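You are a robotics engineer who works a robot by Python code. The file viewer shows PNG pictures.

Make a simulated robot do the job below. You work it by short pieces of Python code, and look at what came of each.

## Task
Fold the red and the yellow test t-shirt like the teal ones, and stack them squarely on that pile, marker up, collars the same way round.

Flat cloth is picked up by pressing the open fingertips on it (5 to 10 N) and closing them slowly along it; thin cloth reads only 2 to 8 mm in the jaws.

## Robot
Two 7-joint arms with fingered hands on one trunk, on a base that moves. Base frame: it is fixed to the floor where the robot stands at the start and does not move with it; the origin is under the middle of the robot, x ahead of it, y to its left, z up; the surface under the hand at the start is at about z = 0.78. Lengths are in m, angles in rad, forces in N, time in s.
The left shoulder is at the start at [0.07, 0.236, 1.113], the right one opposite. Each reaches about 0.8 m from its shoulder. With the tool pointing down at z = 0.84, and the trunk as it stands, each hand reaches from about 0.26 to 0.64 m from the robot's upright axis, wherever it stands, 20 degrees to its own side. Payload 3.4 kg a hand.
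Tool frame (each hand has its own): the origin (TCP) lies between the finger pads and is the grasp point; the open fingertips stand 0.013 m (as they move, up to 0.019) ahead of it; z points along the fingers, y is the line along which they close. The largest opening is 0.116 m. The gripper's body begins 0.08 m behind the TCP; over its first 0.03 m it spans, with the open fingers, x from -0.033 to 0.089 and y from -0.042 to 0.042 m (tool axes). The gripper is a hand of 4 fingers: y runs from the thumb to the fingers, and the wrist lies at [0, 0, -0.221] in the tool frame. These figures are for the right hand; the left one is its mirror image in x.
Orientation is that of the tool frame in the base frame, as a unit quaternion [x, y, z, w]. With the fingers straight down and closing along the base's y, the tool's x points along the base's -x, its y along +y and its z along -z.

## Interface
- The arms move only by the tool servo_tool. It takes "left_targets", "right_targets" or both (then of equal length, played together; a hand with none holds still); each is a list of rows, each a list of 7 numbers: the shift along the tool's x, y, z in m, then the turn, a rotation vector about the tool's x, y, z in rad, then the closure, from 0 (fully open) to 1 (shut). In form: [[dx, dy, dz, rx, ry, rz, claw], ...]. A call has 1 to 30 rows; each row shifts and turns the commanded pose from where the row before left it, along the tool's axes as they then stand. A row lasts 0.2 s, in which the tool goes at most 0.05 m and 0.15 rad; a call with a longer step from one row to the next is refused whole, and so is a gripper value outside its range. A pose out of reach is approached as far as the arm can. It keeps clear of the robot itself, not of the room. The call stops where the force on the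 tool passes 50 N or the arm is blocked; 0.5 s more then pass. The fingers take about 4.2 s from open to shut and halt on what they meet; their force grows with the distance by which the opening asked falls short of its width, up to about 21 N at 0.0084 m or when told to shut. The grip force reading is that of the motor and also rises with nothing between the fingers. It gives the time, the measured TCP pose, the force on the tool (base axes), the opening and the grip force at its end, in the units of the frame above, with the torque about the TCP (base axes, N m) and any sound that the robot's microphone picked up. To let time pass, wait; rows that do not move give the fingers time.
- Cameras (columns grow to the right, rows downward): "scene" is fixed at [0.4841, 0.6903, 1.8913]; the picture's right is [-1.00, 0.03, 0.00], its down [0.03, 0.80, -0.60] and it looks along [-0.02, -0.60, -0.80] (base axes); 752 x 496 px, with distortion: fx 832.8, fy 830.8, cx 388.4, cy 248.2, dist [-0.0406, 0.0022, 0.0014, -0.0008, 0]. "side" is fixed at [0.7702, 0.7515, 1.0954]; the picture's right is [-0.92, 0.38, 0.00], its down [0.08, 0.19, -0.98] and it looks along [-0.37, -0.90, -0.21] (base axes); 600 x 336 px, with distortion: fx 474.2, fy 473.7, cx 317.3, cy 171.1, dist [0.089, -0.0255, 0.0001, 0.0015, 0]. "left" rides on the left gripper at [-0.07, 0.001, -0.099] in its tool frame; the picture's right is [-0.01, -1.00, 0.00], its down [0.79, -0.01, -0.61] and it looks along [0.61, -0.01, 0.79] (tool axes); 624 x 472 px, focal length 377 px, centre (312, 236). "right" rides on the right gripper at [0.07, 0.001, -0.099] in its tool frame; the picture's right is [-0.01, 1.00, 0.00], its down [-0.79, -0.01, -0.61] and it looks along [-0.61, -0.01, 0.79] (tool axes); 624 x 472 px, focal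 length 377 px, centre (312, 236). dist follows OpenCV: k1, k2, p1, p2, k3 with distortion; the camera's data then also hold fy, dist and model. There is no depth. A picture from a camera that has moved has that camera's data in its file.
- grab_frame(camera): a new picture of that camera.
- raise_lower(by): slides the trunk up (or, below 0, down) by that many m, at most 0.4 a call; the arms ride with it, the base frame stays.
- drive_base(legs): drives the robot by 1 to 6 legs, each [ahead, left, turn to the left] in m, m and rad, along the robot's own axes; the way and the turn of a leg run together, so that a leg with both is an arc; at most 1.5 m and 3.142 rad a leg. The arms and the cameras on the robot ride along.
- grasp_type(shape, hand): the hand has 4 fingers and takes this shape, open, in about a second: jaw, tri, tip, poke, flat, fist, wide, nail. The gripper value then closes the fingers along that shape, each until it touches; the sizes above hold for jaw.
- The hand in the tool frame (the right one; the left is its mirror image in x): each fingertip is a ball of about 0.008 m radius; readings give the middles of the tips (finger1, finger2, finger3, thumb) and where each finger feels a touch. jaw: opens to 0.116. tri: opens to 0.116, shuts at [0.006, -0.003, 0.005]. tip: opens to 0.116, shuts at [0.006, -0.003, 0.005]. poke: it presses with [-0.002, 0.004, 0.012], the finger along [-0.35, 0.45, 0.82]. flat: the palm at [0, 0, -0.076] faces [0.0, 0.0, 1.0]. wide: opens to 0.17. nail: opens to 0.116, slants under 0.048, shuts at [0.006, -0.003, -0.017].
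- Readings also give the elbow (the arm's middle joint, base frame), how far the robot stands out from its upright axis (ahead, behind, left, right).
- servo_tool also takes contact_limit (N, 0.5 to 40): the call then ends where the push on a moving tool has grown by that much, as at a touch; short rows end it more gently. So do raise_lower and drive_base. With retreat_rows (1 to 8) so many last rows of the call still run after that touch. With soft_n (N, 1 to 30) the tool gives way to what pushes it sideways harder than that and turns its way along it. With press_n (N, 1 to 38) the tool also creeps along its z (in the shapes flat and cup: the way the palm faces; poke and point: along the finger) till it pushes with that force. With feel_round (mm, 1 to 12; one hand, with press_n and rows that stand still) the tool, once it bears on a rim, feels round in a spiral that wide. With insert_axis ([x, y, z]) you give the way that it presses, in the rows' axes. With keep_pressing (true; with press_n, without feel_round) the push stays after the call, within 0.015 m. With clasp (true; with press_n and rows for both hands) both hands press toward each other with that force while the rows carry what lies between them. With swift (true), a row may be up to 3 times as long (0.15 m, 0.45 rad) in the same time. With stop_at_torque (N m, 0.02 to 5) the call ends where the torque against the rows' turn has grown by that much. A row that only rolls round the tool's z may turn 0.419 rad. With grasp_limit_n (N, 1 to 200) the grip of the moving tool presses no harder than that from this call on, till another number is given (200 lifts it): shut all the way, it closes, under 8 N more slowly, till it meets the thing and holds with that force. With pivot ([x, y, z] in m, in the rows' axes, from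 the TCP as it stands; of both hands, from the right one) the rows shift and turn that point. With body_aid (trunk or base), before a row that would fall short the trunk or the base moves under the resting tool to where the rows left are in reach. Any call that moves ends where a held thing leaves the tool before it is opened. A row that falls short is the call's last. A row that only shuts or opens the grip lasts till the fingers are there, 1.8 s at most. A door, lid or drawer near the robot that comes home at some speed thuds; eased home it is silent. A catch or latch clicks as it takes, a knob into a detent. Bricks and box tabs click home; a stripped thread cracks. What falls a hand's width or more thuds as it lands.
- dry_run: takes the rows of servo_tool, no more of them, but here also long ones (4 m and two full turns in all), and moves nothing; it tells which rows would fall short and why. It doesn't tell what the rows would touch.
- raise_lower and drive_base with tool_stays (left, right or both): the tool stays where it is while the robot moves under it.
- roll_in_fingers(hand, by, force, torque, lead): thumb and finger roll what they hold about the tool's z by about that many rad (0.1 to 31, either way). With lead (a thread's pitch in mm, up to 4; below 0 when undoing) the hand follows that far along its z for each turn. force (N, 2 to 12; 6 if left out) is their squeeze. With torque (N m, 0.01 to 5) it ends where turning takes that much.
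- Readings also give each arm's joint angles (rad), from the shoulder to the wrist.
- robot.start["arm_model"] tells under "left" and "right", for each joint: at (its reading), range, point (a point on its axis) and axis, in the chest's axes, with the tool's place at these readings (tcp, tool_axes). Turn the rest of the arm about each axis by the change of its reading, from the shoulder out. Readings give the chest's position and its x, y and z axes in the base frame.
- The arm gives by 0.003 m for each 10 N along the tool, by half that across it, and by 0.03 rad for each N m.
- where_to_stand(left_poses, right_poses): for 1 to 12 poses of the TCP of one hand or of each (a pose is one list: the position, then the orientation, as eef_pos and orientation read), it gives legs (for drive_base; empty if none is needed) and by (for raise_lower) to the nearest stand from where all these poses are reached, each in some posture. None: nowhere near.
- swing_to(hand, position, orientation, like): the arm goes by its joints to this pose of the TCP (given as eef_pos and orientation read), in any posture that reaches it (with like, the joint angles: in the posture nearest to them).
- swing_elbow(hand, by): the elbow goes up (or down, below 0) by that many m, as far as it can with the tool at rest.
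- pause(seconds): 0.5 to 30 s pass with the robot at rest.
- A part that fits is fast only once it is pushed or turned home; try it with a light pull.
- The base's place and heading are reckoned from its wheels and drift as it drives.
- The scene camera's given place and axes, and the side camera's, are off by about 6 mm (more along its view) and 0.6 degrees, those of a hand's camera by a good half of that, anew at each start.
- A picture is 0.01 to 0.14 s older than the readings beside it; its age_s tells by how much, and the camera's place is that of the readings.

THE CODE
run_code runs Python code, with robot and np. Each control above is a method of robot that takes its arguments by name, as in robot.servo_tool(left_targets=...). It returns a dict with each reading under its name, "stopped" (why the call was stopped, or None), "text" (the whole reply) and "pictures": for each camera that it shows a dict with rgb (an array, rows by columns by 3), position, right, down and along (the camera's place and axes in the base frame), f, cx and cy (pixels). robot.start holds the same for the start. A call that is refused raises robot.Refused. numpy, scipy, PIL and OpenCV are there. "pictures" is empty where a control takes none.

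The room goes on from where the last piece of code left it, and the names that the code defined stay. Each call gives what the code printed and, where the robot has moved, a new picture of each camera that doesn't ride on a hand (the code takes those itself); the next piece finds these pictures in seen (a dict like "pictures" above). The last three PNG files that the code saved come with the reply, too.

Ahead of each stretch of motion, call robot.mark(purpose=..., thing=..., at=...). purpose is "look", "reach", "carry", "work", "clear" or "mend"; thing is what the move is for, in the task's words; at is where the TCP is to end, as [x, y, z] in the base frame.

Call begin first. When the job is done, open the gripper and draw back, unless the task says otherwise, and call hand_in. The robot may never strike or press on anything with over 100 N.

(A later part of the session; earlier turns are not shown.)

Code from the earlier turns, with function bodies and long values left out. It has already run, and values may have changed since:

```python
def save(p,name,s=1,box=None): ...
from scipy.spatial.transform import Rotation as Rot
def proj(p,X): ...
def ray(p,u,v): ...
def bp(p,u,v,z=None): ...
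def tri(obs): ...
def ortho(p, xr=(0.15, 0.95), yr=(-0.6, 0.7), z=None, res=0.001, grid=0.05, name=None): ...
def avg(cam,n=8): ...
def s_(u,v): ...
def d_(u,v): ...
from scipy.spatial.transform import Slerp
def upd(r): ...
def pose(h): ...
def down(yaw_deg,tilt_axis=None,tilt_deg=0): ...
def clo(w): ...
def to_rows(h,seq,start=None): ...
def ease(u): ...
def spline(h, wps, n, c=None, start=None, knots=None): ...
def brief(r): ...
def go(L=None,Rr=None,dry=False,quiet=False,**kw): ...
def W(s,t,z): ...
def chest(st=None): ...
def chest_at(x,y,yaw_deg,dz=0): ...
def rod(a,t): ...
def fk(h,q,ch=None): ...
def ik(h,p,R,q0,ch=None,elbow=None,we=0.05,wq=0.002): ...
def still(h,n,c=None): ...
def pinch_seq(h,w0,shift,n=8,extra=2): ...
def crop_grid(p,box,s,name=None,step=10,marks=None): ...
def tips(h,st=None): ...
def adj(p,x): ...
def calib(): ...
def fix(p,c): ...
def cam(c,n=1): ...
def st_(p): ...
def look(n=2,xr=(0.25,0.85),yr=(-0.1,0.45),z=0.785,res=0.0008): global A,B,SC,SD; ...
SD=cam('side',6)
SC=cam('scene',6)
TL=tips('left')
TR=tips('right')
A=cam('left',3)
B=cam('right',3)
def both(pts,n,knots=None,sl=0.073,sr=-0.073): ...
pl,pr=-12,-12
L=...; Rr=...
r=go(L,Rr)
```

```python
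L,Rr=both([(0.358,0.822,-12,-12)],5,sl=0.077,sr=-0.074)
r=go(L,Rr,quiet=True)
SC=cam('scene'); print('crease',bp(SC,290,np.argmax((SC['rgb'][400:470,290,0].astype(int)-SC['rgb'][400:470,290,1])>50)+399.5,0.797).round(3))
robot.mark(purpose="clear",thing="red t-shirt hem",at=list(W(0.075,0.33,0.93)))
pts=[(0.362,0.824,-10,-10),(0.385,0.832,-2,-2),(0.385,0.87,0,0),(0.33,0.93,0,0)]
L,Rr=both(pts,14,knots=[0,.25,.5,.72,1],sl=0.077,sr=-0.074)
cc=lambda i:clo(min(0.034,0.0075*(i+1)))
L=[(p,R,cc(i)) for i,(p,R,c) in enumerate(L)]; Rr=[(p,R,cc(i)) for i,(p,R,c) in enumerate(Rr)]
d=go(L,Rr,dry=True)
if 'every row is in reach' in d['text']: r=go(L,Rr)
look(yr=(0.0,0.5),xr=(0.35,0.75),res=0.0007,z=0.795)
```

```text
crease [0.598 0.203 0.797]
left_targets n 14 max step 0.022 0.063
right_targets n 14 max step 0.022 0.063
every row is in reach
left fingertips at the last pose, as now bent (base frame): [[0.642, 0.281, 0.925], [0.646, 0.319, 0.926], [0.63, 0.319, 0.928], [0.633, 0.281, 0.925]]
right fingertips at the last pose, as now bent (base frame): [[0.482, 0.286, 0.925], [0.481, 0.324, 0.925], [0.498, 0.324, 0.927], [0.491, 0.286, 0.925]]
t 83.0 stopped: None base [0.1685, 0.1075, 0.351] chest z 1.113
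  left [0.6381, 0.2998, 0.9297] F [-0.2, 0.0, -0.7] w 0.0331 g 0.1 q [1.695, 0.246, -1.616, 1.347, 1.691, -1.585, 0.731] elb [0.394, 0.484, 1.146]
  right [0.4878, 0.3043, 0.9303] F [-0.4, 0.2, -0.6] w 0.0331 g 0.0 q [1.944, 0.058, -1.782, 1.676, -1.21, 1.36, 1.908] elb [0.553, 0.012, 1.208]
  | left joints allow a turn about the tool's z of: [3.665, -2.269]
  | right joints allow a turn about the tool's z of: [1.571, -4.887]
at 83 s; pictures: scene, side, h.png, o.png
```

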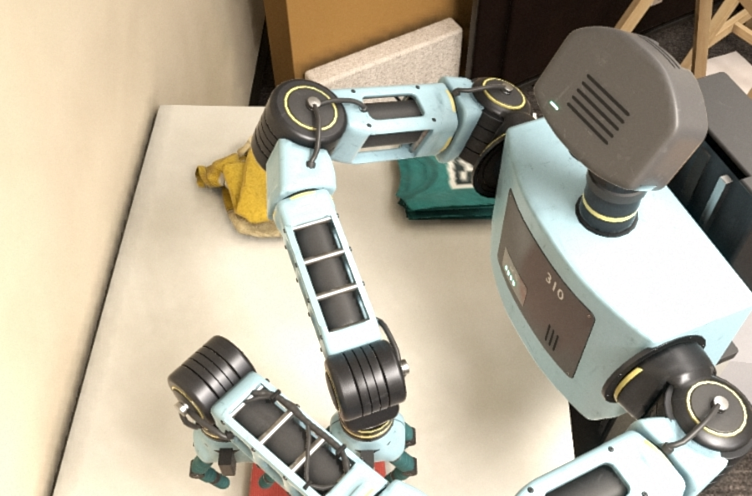

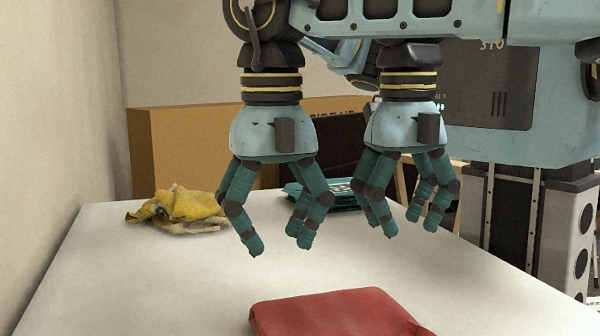

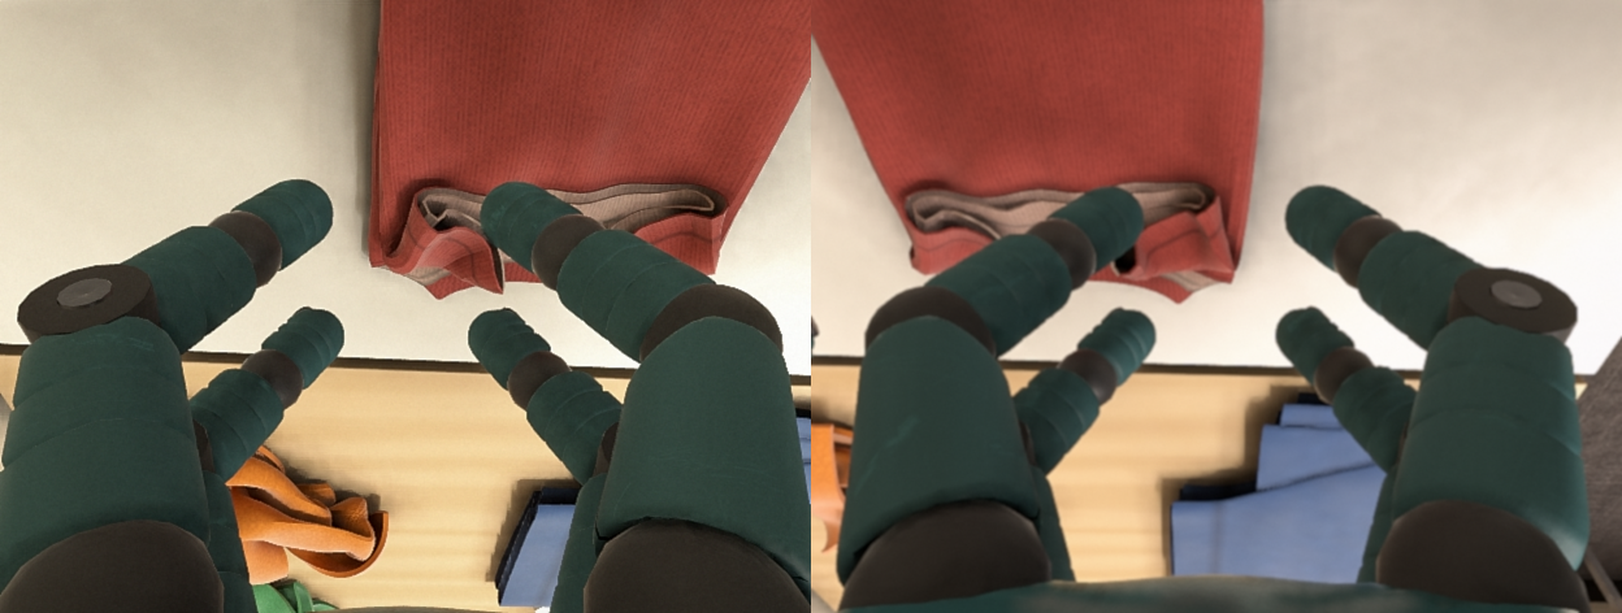

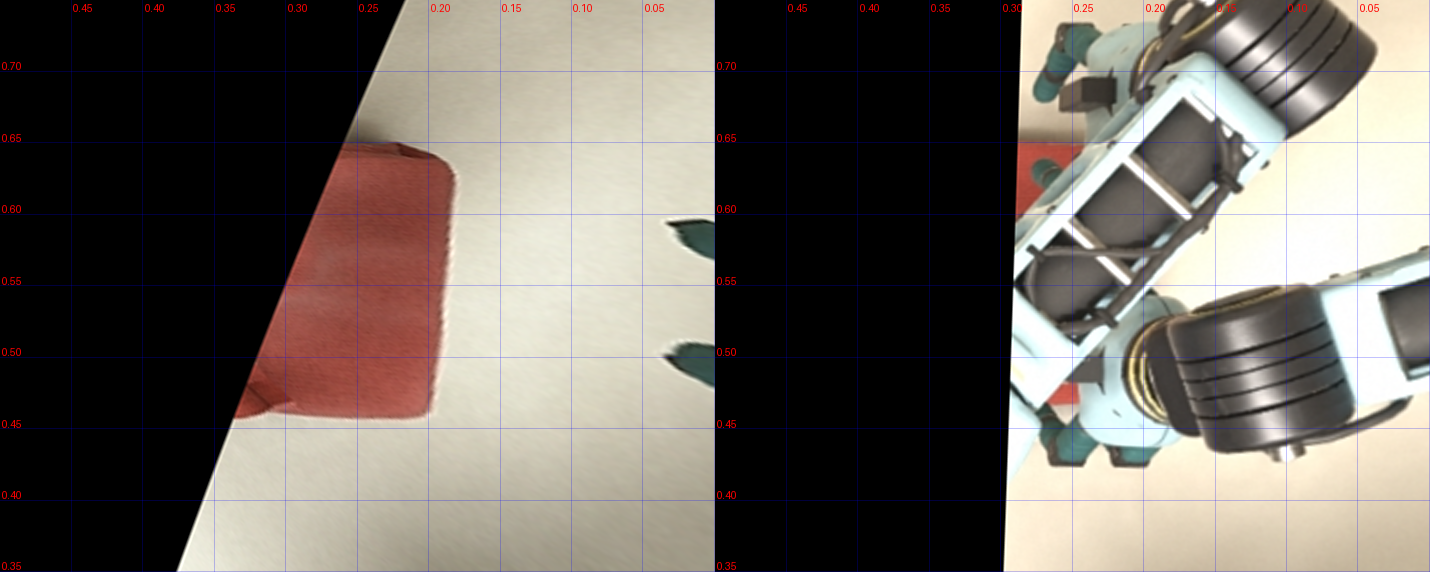

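```python
for n,a,b in [('farend',(420,192),(908,200)),('nearend',(722,200),(1212,190)),('mid',(620,185),(1120,184)),('flapfar',(497,255),(1000,238)),('flapnear',(640,232),(1140,226)),('bulge',(503,292),(1040,280)),('tipfar',(440,299),(1040,292))]:
    X,e=tri([(A,a[0]/1.3,a[1]/1.3),(B,(b[0]-811)/1.3,b[1]/1.3)]); print(n,X.round(3),e)
A=cam('left',4);B=cam('right',4)
save(np.vstack([A['rgb'][120:250,270:580],B['rgb'][120:250,50:360]]),'h.png',4.5)
```

```text
farend [0.631 0.326 0.817] [array([-0. ,  2.7]), array([-0.4, -2.7])]
nearend [0.49  0.329 0.817] [array([ 0.4, -2.3]), array([-0. ,  2.3])]
mid [0.534 0.327 0.806] [array([-0.1,  0.5]), array([-0. , -0.6])]
flapfar [0.593 0.351 0.823] [array([ 0.6, -6.4]), array([-0.1,  6.5])]
flapnear [0.525 0.344 0.82 ] [array([ 0.1, -1.3]), array([0. , 1.3])]
bulge [0.585 0.383 0.811] [array([ 0.3, -4.6]), array([-0.2,  4.6])]
tipfar [0.614 0.431 0.751] [array([ 0.1, -3.1]), array([-0.1,  3.1])]
at 83 s; pictures: h.png
```

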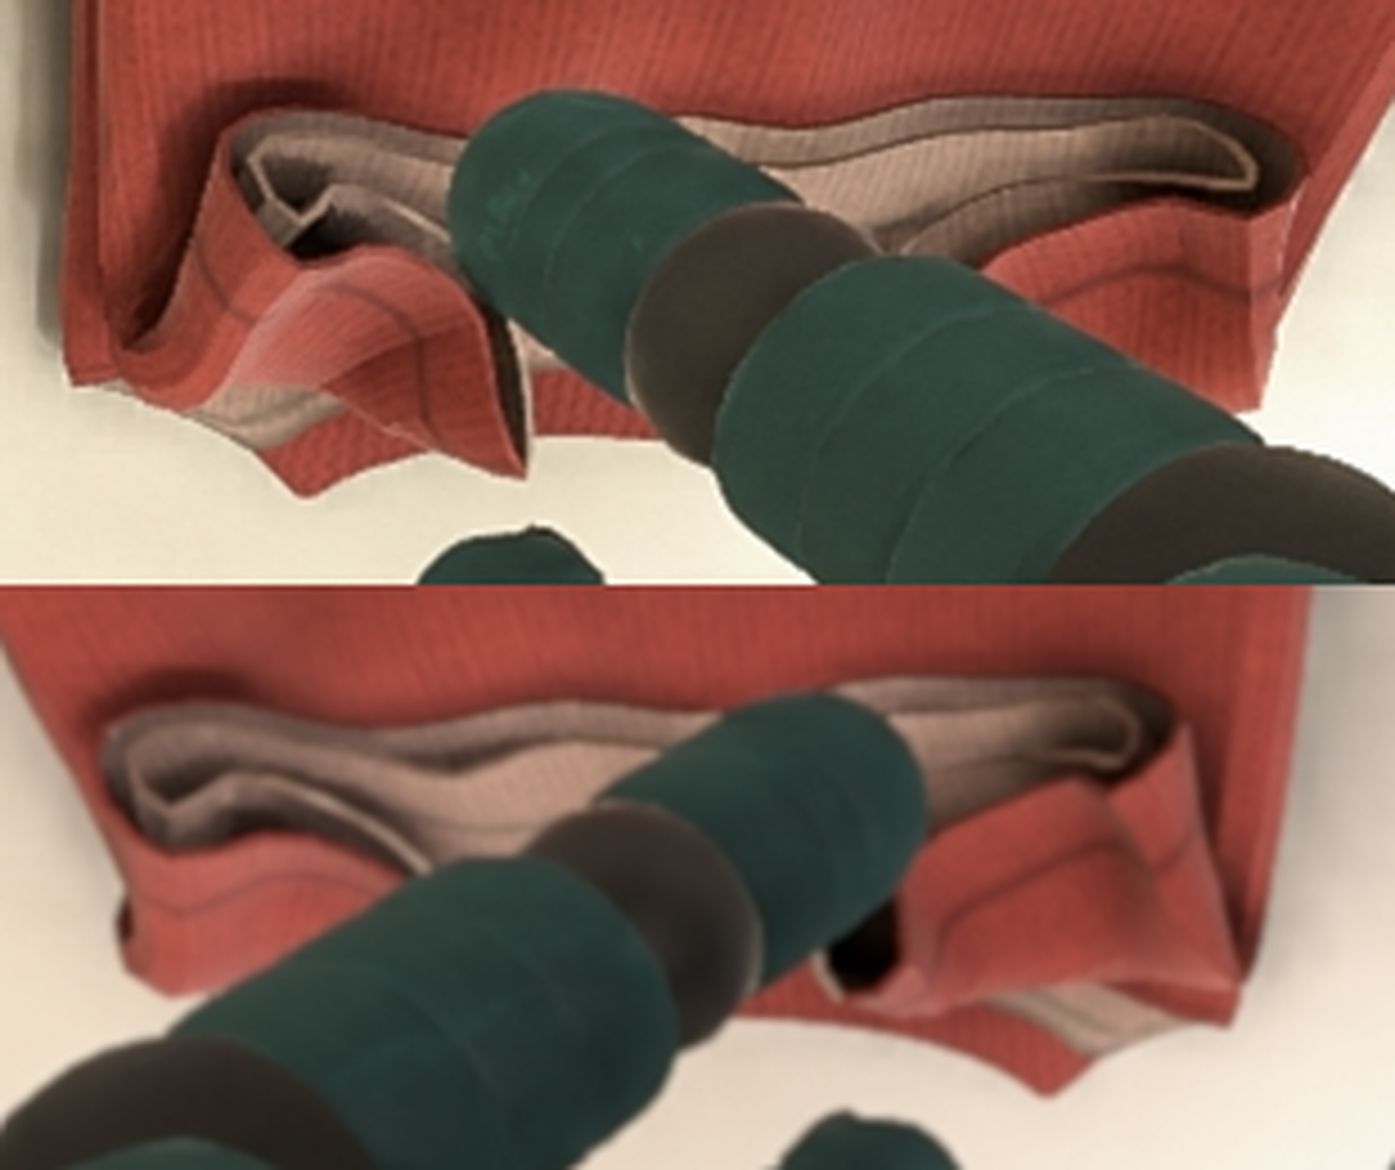

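```python
def mid(R1,R2,u): return Slerp([0,1],Rot.concatenate([R1,R2]))(u)
for dist,yl,yr in [(0.14,-172,8),(0.15,-172,8),(0.16,-172,8),(0.15,-165,15)]:
    L=spline('left',[(np.array([0.559+dist/2+0.01,0.24,0.90]),down((yl-91.5)/2)),(np.array([0.559+dist/2,0.212,0.80]),down(yl))],16,c=clo(0.026),knots=[0,.5,1])
    Rr=spline('right',[(np.array([0.559-dist/2-0.01,0.24,0.90]),down((yr+88.5)/2)),(np.array([0.559-dist/2,0.214,0.80]),down(yr))],16,c=clo(0.026),knots=[0,.5,1])
    print(dist,yl,yr); d=robot.dry_run(left_targets=to_rows('left',L),right_targets=to_rows('right',Rr)); print([l for l in d['text'].split('\n') if 'fingertips' not in l])
```

```text
0.14 -172 8
['every row is in reach']
0.15 -172 8
['every row is in reach']
0.16 -172 8
['every row is in reach']
0.15 -165 15
['every row is in reach']
at 83 s; pictures: scene, side
```

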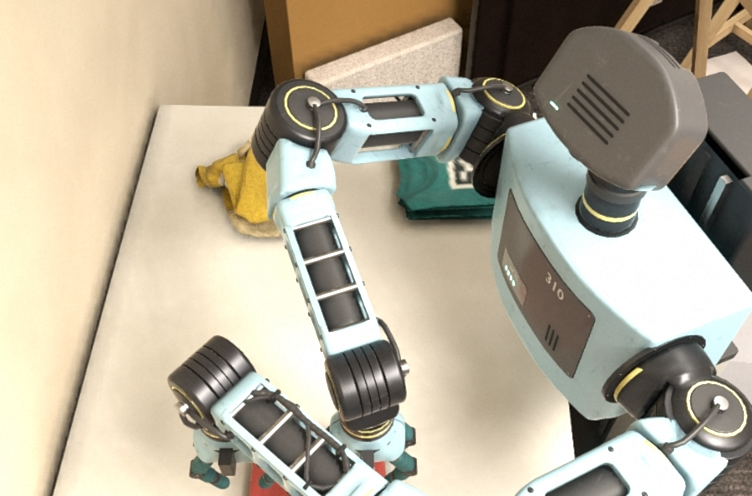

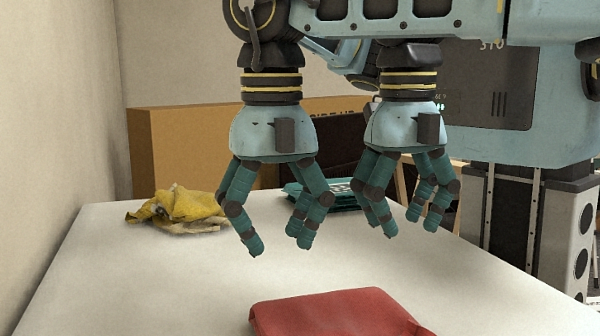

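```python
dist=0.152; yl,yr=-173,7; cx=0.559
robot.mark(purpose="reach",thing="folded red t-shirt",at=[cx+dist/2,0.212,0.797])
L=spline('left',[(np.array([cx+dist/2+0.008,0.245,0.90]),down((yl-91.5)/2)),(np.array([cx+dist/2,0.212,0.845]),down(yl))],14,c=clo(0.026),knots=[0,.5,1])
Rr=spline('right',[(np.array([cx-dist/2-0.008,0.245,0.90]),down((yr+88.5)/2)),(np.array([cx-dist/2,0.214,0.845]),down(yr))],14,c=clo(0.026),knots=[0,.5,1])
r=go(L,Rr)
A=cam('left',3);B=cam('right',3);SC=cam('scene',3);SD=cam('side',3)
TL=tips('left');TR=tips('right');TL[:,2]=0.795;TR[:,2]=0.795
save(np.hstack([np.array(crop_grid(A,(0,0,624,472),1.3,step=50,marks=TL)),np.array(crop_grid(B,(0,0,624,472),1.3,step=50,marks=TR))]),'h.png')
crop_grid(SD,(200,120,480,336),4,'d.png',step=20,marks=np.vstack([TL,TR]))
```

```text
left_targets n 14 max step 0.013 0.162
right_targets n 14 max step 0.014 0.162
Traceback (most recent call last):
  File "code44", line 6, in <module>
    r=go(L,Rr)
  File "code7", line 54, in go
    r=upd(robot.servo_tool(**a,**kw))
          ~~~~~~~~~~~~~~~~^^^^^^^^^^
Refused: row 7 steps farther than a row can; nothing moved
at 83 s; pictures: scene, side
```

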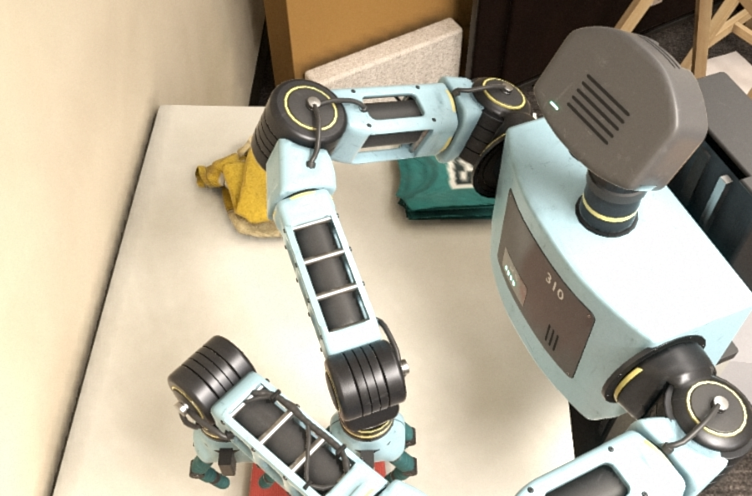

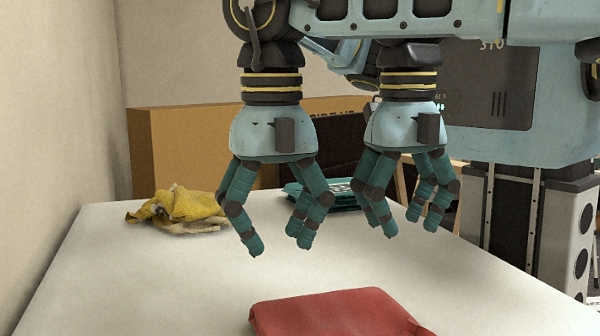

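```python
L=spline('left',[(np.array([cx+dist/2+0.008,0.245,0.90]),down((yl-91.5)/2)),(np.array([cx+dist/2,0.212,0.845]),down(yl))],16,c=clo(0.026),knots=[0,.5,1])
Rr=spline('right',[(np.array([cx-dist/2-0.008,0.245,0.90]),down((yr+88.5)/2)),(np.array([cx-dist/2,0.214,0.845]),down(yr))],16,c=clo(0.026),knots=[0,.5,1])
r=go(L,Rr)
A=cam('left',3);B=cam('right',3);SC=cam('scene',3);SD=cam('side',3)
TL=tips('left');TR=tips('right');TL[:,2]=0.795;TR[:,2]=0.795
save(np.hstack([np.array(crop_grid(A,(0,0,624,472),1.3,step=50,marks=TL)),np.array(crop_grid(B,(0,0,624,472),1.3,step=50,marks=TR))]),'h.png')
crop_grid(SD,(200,120,480,336),4,'d.png',step=20,marks=np.vstack([TL,TR]))
```

```text
t 87.5 stopped: None base [0.1685, 0.1075, 0.351] chest z 1.1134
  left [0.6348, 0.2128, 0.8449] F [-1.0, 0.1, -0.1] w 0.0261 g 0.0 q [1.541, 0.017, -1.681, 1.251, 1.571, -1.457, -0.559] elb [0.419, 0.427, 1.102]
  right [0.4817, 0.2149, 0.8441] F [-0.1, 0.1, 0.2] w 0.0269 g 0.2 q [2.487, -0.166, -2.423, 2.063, -0.606, 0.552, 3.007] elb [0.461, 0.033, 1.312]
  | left joints allow a turn about the tool's z of: [2.443, -3.491]
  | right joints allow a turn about the tool's z of: [0.175, -6.283]
at 87 s; pictures: scene, side, h.png, d.png
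```

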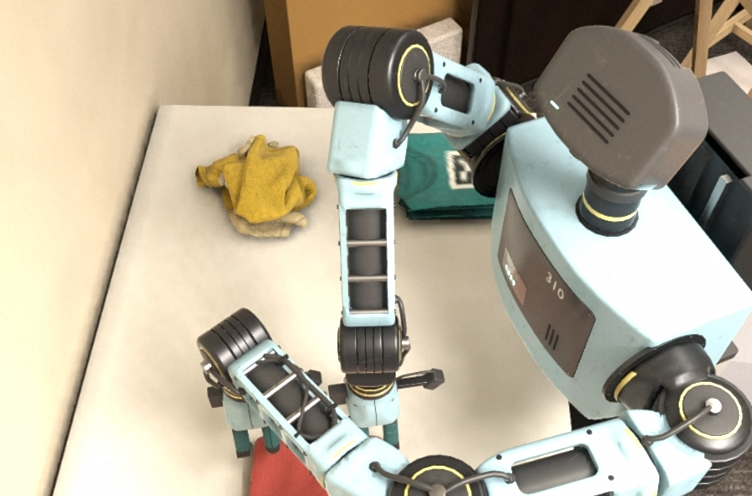

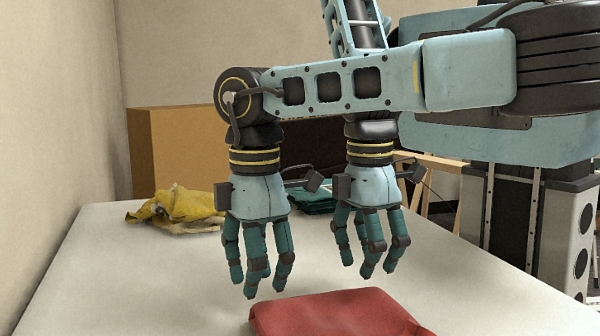

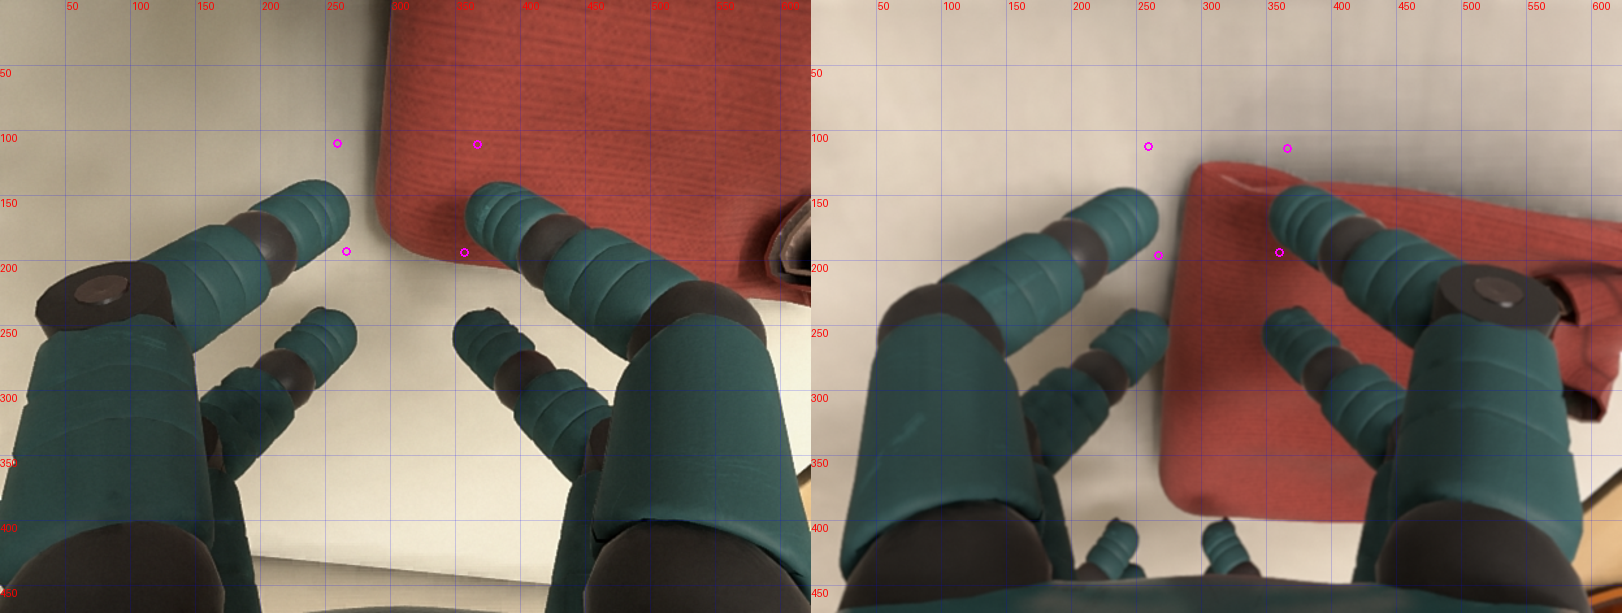

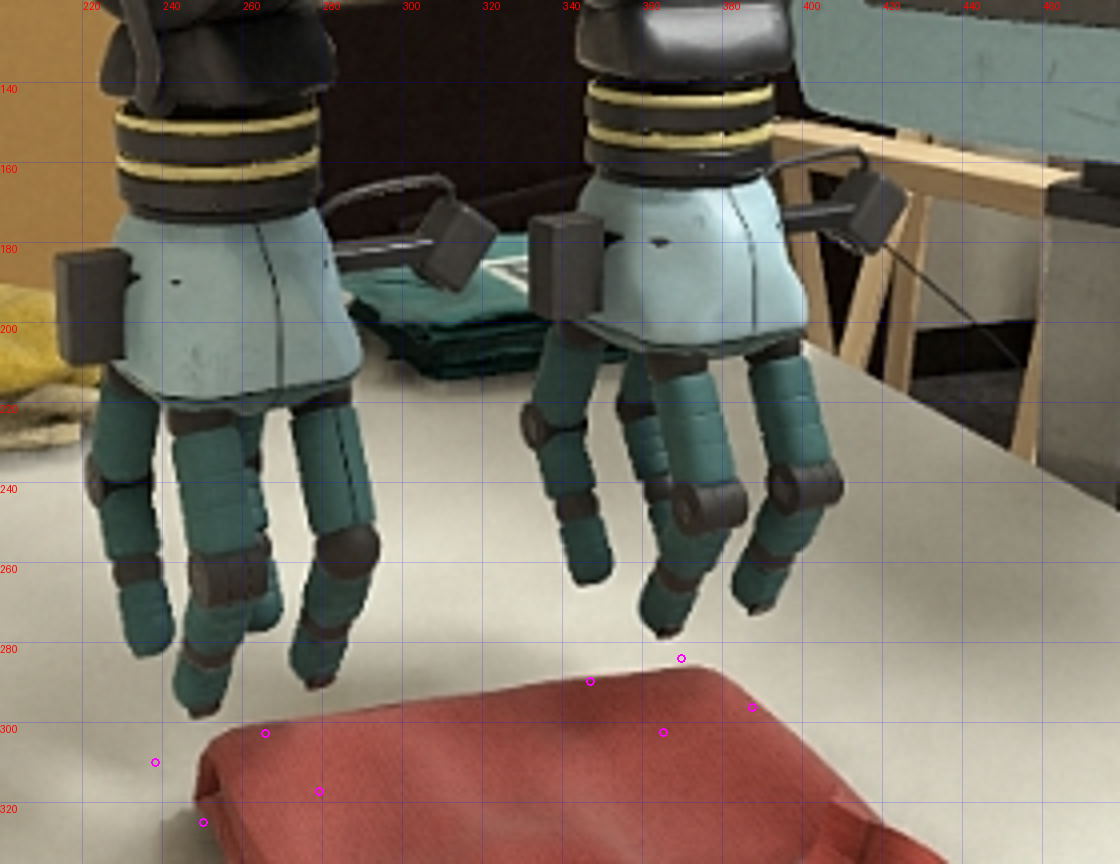

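```python
L=spline('left',[(np.array([0.634,0.2155,0.803]),down(yl))],5); Rr=spline('right',[(np.array([0.483,0.2135,0.803]),down(yr))],5)
r=go(L,Rr,quiet=True)
r=go(still('left',5),still('right',5),press_n=7,quiet=True)
print(r['left_eef_pos'],r['right_eef_pos'],r['left_force'],r['right_force'])
A0=cam('left',2);B0=cam('right',2)
sh=np.array([-0.0015,0.012,0])
r=go(pinch_seq('left',0.026,sh,n=7),pinch_seq('right',0.026,sh,n=7),press_n=7)
print(r['left_fingertips'],r['right_fingertips'])
A=cam('left',3);B=cam('right',3)
save(np.vstack([np.hstack([A0['rgb'][80:330,170:454],B0['rgb'][80:330,170:454]]),np.hstack([A['rgb'][80:330,170:454],B['rgb'][80:330,170:454]])]),'h.png',2.3)
crop_grid(cam('side',3),(200,230,480,336),5,'d.png',step=50)
```

```text
[0.6338, 0.2158, 0.8009] [0.4831, 0.2142, 0.8005] [-0.2, -0.2, 5.2] [-0.1, 0.5, 4.1]
t 92.8 stopped: None base [0.1685, 0.1075, 0.351] chest z 1.1135
  left [0.6324, 0.2263, 0.7979] F [-1.4, -2.3, 7.2] w 0.0133 g 21.0 q [1.454, 0.04, -1.721, 1.232, 1.51, -1.391, -0.595] elb [0.415, 0.432, 1.077]
  right [0.4817, 0.2248, 0.7984] F [0.8, -1.6, 5.9] w 0.0121 g 21.2 q [2.382, -0.305, -2.491, 1.983, -0.614, 0.449, 3.035] elb [0.462, 0.07, 1.283]
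  | left joints allow a turn about the tool's z of: [2.269, -3.665]
  | right joints allow a turn about the tool's z of: [0.0, -6.283]
[[-0.0189, 0.0079, 0.0013], [0.0185, 0.0049, 0.0015], [0.0191, -0.0047, 0.0005], [-0.0181, -0.0098, 0.0021]] [[0.0195, 0.0023, 0.0007], [-0.0183, 0.0078, 0.0015], [-0.0186, -0.0108, 0.0029], [0.0186, -0.008, 0.0012]]
at 93 s; pictures: scene, side, h.png, d.png
```

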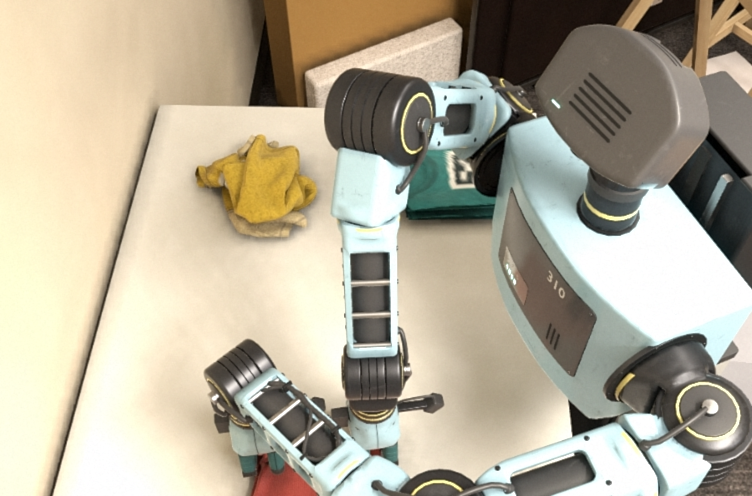

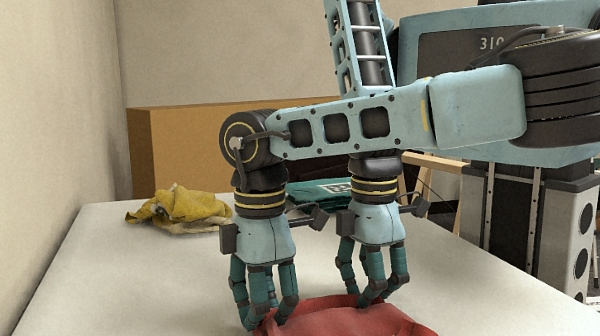

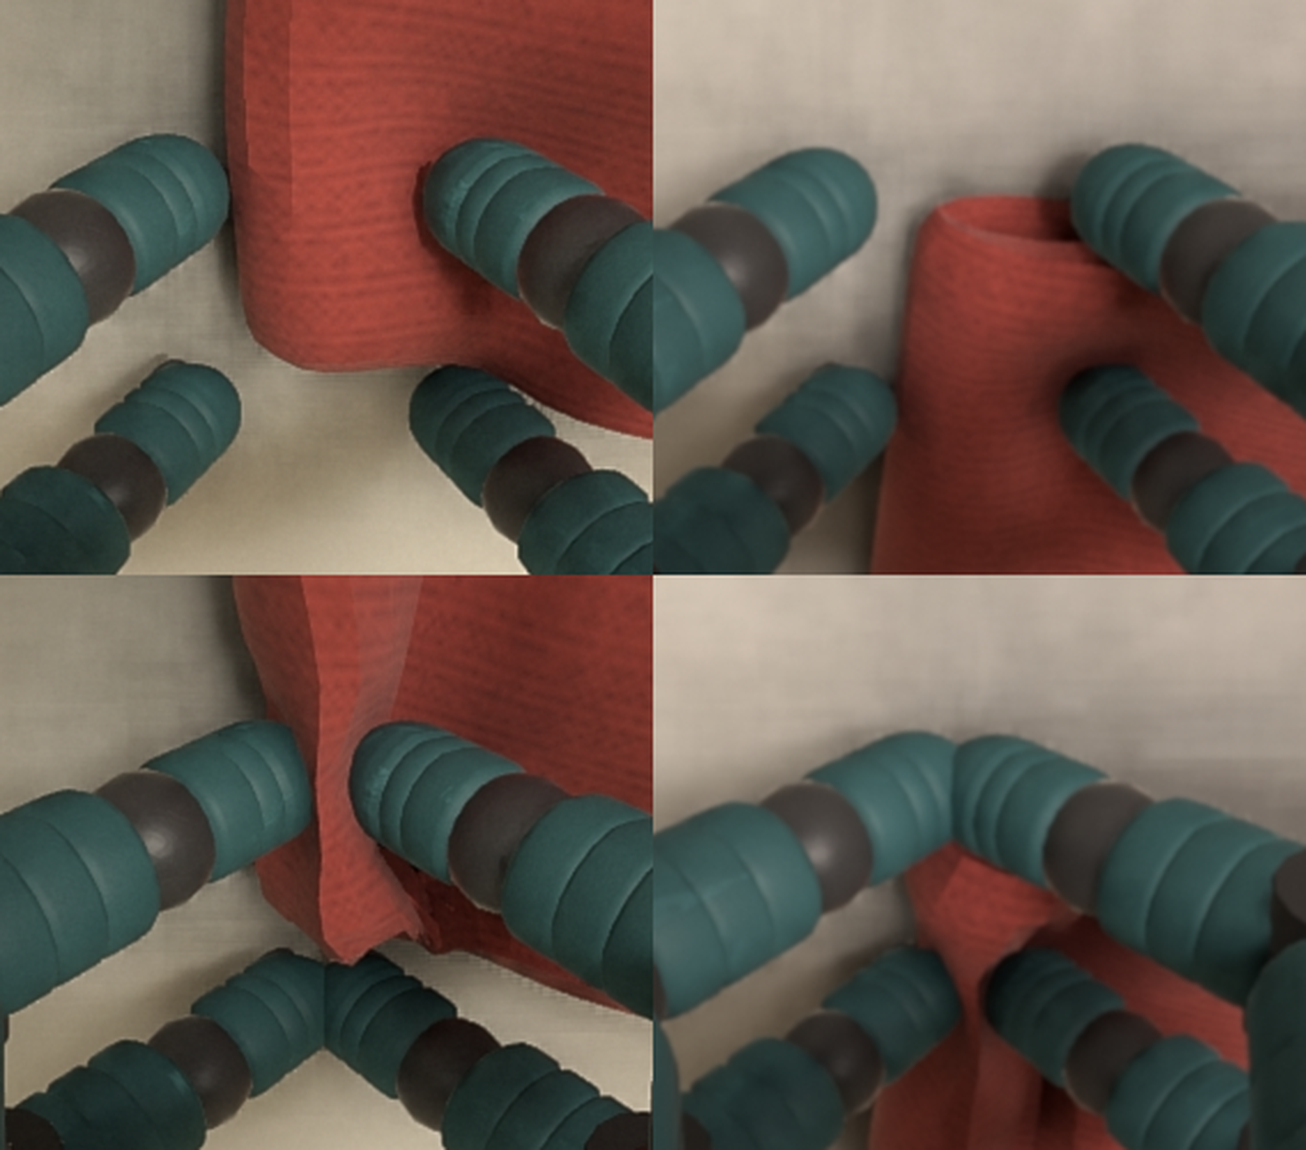

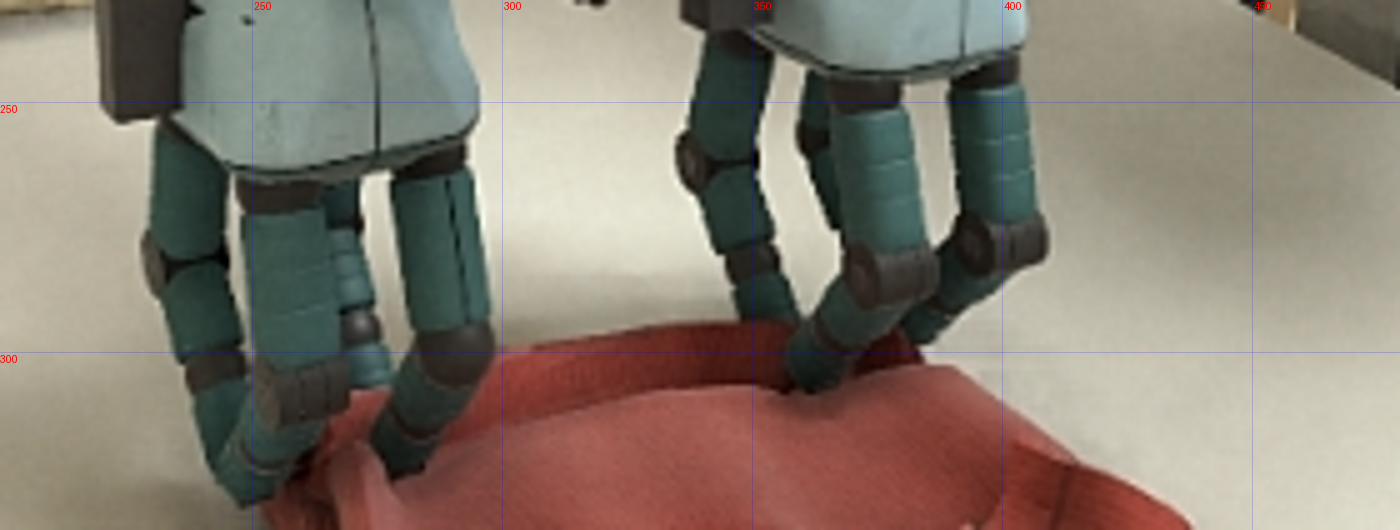

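```python
pL,RL=pose('left'); pR,RR=pose('right')
robot.mark(purpose="carry",thing="folded red t-shirt",at=[0.225,-0.195,0.84])
ok=False
for dy in (0.06,0.03,0.0):
    offs=[np.array([0,dy*0.25,0.05]),np.array([0,dy*0.7,0.15]),np.array([0,dy,0.28])]
    L=spline('left',[(pL+o+[0.001,0,0],RL) for o in offs],16,knots=[0,.25,.6,1]); Rr=spline('right',[(pR+o-[0.001,0,0],RR) for o in offs],16,knots=[0,.25,.6,1])
    d=go(L,Rr,dry=True)
    if 'every row is in reach' in d['text']: ok=True; break
if ok: r=go(L,Rr)
A=cam('left',2);B=cam('right',2);SD=cam('side',3);SC=cam('scene',3)
save(np.hstack([A['rgb'],B['rgb']]),'h.png',1.3); save(SD,'d.png',3,(150,50,500,336))
```

```text
left_targets n 16 max step 0.031 0.0
right_targets n 16 max step 0.031 0.0
every row is in reach
left fingertips at the last pose, as now bent (base frame): [[0.615, 0.278, 1.073], [0.653, 0.285, 1.074], [0.651, 0.295, 1.074], [0.614, 0.296, 1.073]]
right fingertips at the last pose, as now bent (base frame): [[0.463, 0.286, 1.076], [0.5, 0.296, 1.075], [0.502, 0.278, 1.075], [0.464, 0.276, 1.075]]
t 96.4 stopped: None base [0.1685, 0.1075, 0.351] chest z 1.1132
  left [0.6336, 0.2878, 1.0745] F [-0.8, -0.6, -0.9] w 0.0133 g 20.6 q [1.894, 0.14, -1.435, 1.147, 1.794, -1.862, -0.742] elb [0.394, 0.454, 1.204]
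  right [0.4816, 0.2864, 1.0765] F [0.2, 0.0, -0.6] w 0.0117 g 21.1 q [2.702, -0.04, -2.124, 1.581, -0.37, 1.3, 2.876] elb [0.425, -0.011, 1.353]
  | left joints allow a turn about the tool's z of: [2.269, -3.84]
  | right joints allow a turn about the tool's z of: [0.349, -6.283]
at 97 s; pictures: scene, side, h.png, d.png
```

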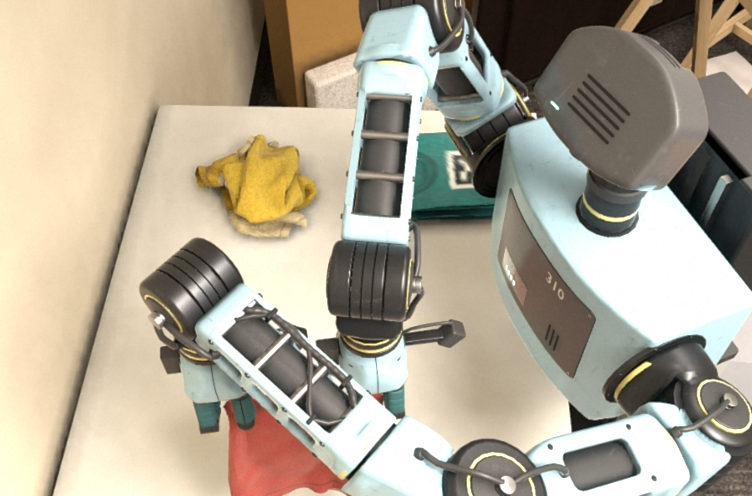

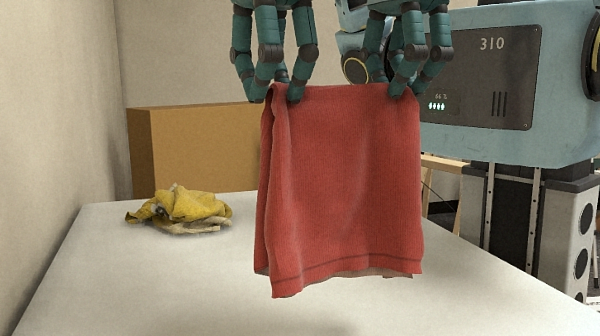

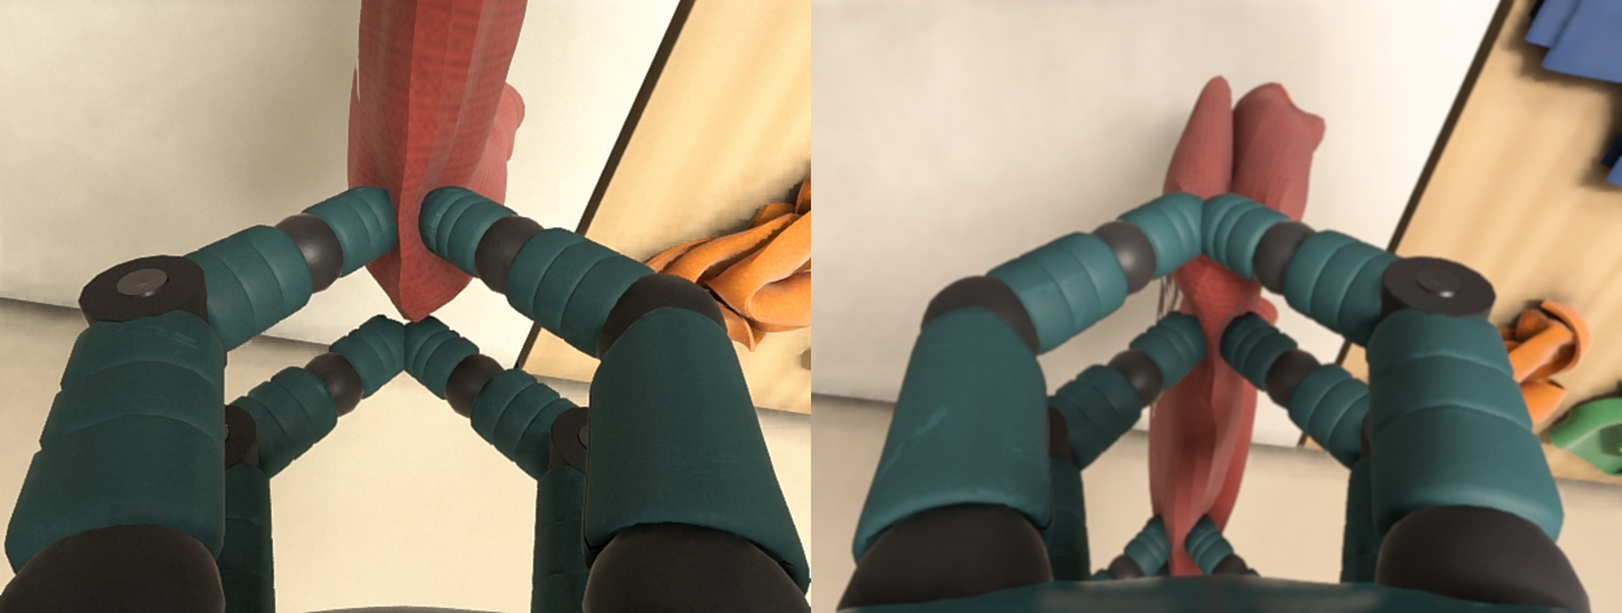

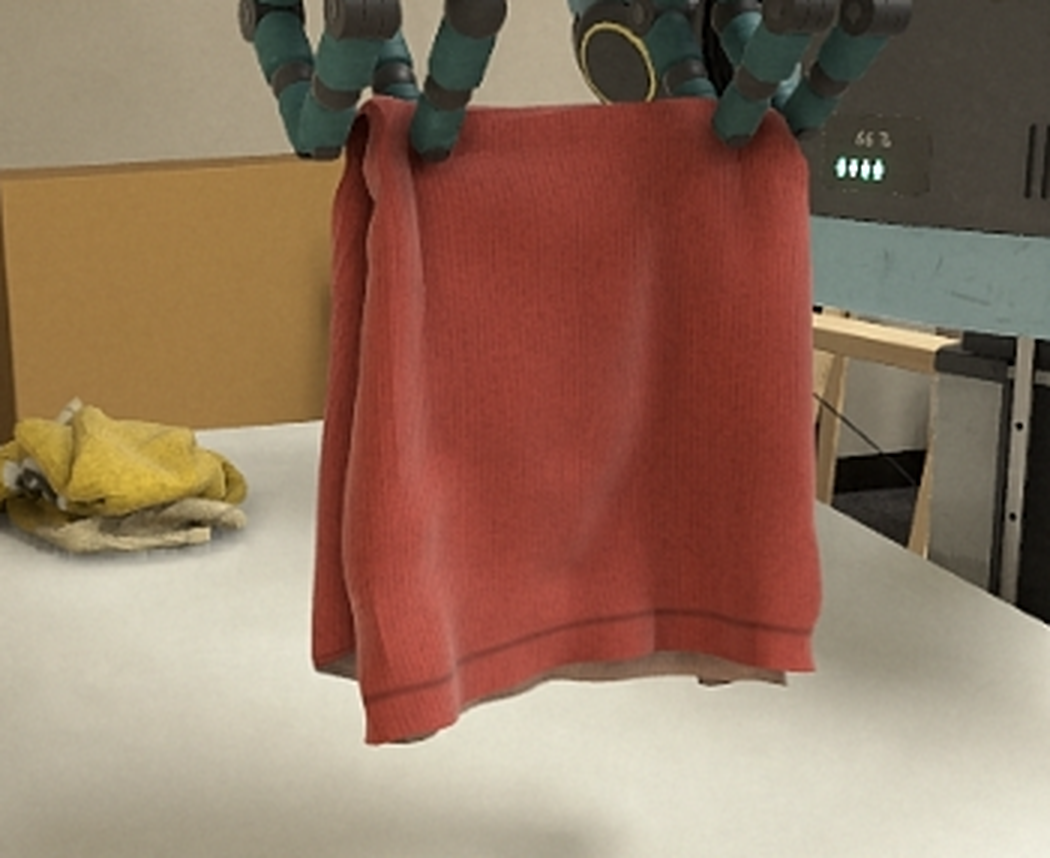

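```python
def on_y(p,u,v,y):
    d=ray(p,u,v); return (p['position']+(y-p['position'][1])/d[1]*d).round(3)
print('hem far',on_y(SD,272.5,297.5,0.32),'hem near',on_y(SD,421,273,0.32),'hem mid',on_y(SD,365,267,0.30),'shoulder far',on_y(SD,255,272,0.275),'fin',on_y(SD,330,85,0.287))
print(tri([(SD,272.5,297.5),(SC,252,495)]))
a=ortho(SD,xr=(-2.0,0.2),yr=(-2.0,0.4),z=0.0,res=0.004,grid=0.25)
b=ortho(SC,xr=(-2.0,0.2),yr=(-2.0,0.4),z=0.0,res=0.004,grid=0.25)
save(np.hstack([a,b]),'fl.png')
for n,(u,v) in dict(tripod=(596,287),coil=(565,285),paper=(590,300)).items(): print(n,bp(SD,u,v,0).round(2))
```

```text
hem far [0.648 0.32  0.869] hem near [0.47  0.32  0.866] hem mid [0.532 0.3   0.875] shoulder far [0.654 0.275 0.879] fin [0.57  0.287 1.08 ]
(array([0.64042919, 0.31041924, 0.86230493]), [array([4. , 1.2]), array([-3.1, -1.6])])
tripod [-1.4  -0.85  0.  ]
coil [-1.28 -0.92  0.  ]
paper [-1.25 -0.76  0.  ]
at 97 s; pictures: fl.png
```

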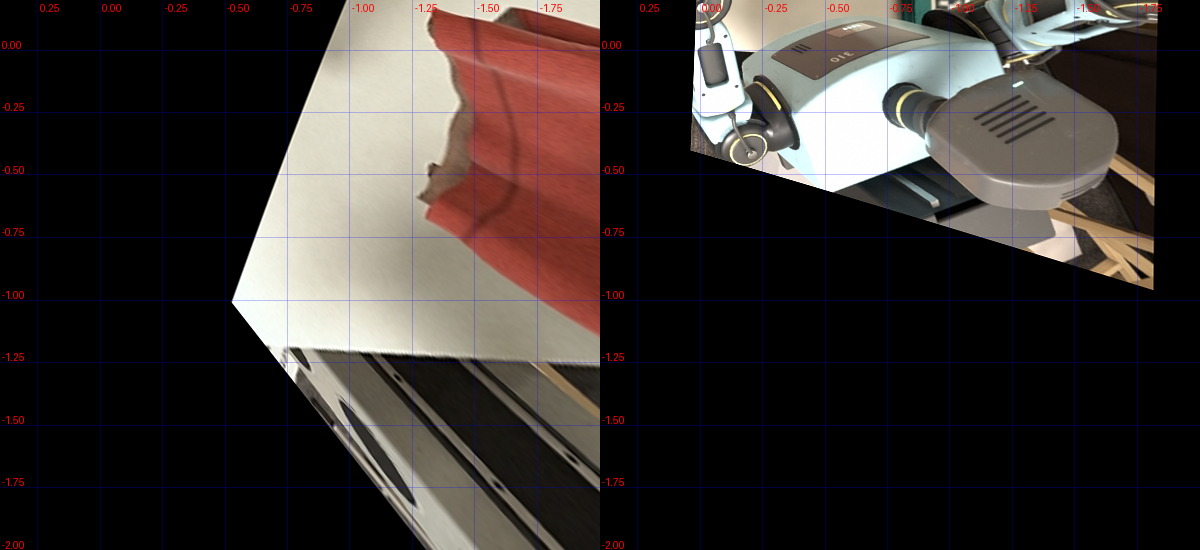

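```python
r=upd(robot.drive_base(legs=[[-0.4256,-0.279,-0.351]])); brief(r)
print(r['left_orientation'],r['right_orientation'])
A=cam('left',2);B=cam('right',2);SD=cam('side',3);SC=cam('scene',3)
save(np.hstack([A['rgb'],B['rgb']]),'h.png',1.3)
T=np.vstack([tips('left'),tips('right')])
crop_grid(SD,(250,20,500,240),4,'d.png',marks=T,step=20)
crop_grid(SC,(380,0,680,260),4,'s.png',marks=T,step=20)
```

```text
t 102.2 stopped: stopped in leg 1: the held thing left the tool; the commanded pose is now the measured one base [-0.1865, -0.2394, 0.004] chest z 1.1132
  left [0.3169, -0.2298, 1.0746] F [-1.0, -0.7, -0.8] w 0.0129 g 21.0 q [1.894, 0.141, -1.435, 1.148, 1.796, -1.862, -0.74] elb [0.148, 0.008, 1.204]
  right [0.1737, -0.1798, 1.0762] F [-0.3, 0.7, 0.1] w 0.0 g 21.1 q [2.702, -0.04, -2.124, 1.583, -0.37, 1.299, 2.878] elb [0.019, -0.44, 1.353]
  | stopped in leg 1: the held thing left the tool; the commanded pose is now the measured one
[0.994, -0.113, -0.001, -0.001] [0.111, 0.994, 0.001, 0.002]
at 103 s; pictures: scene, side, h.png, d.png, s.png
```

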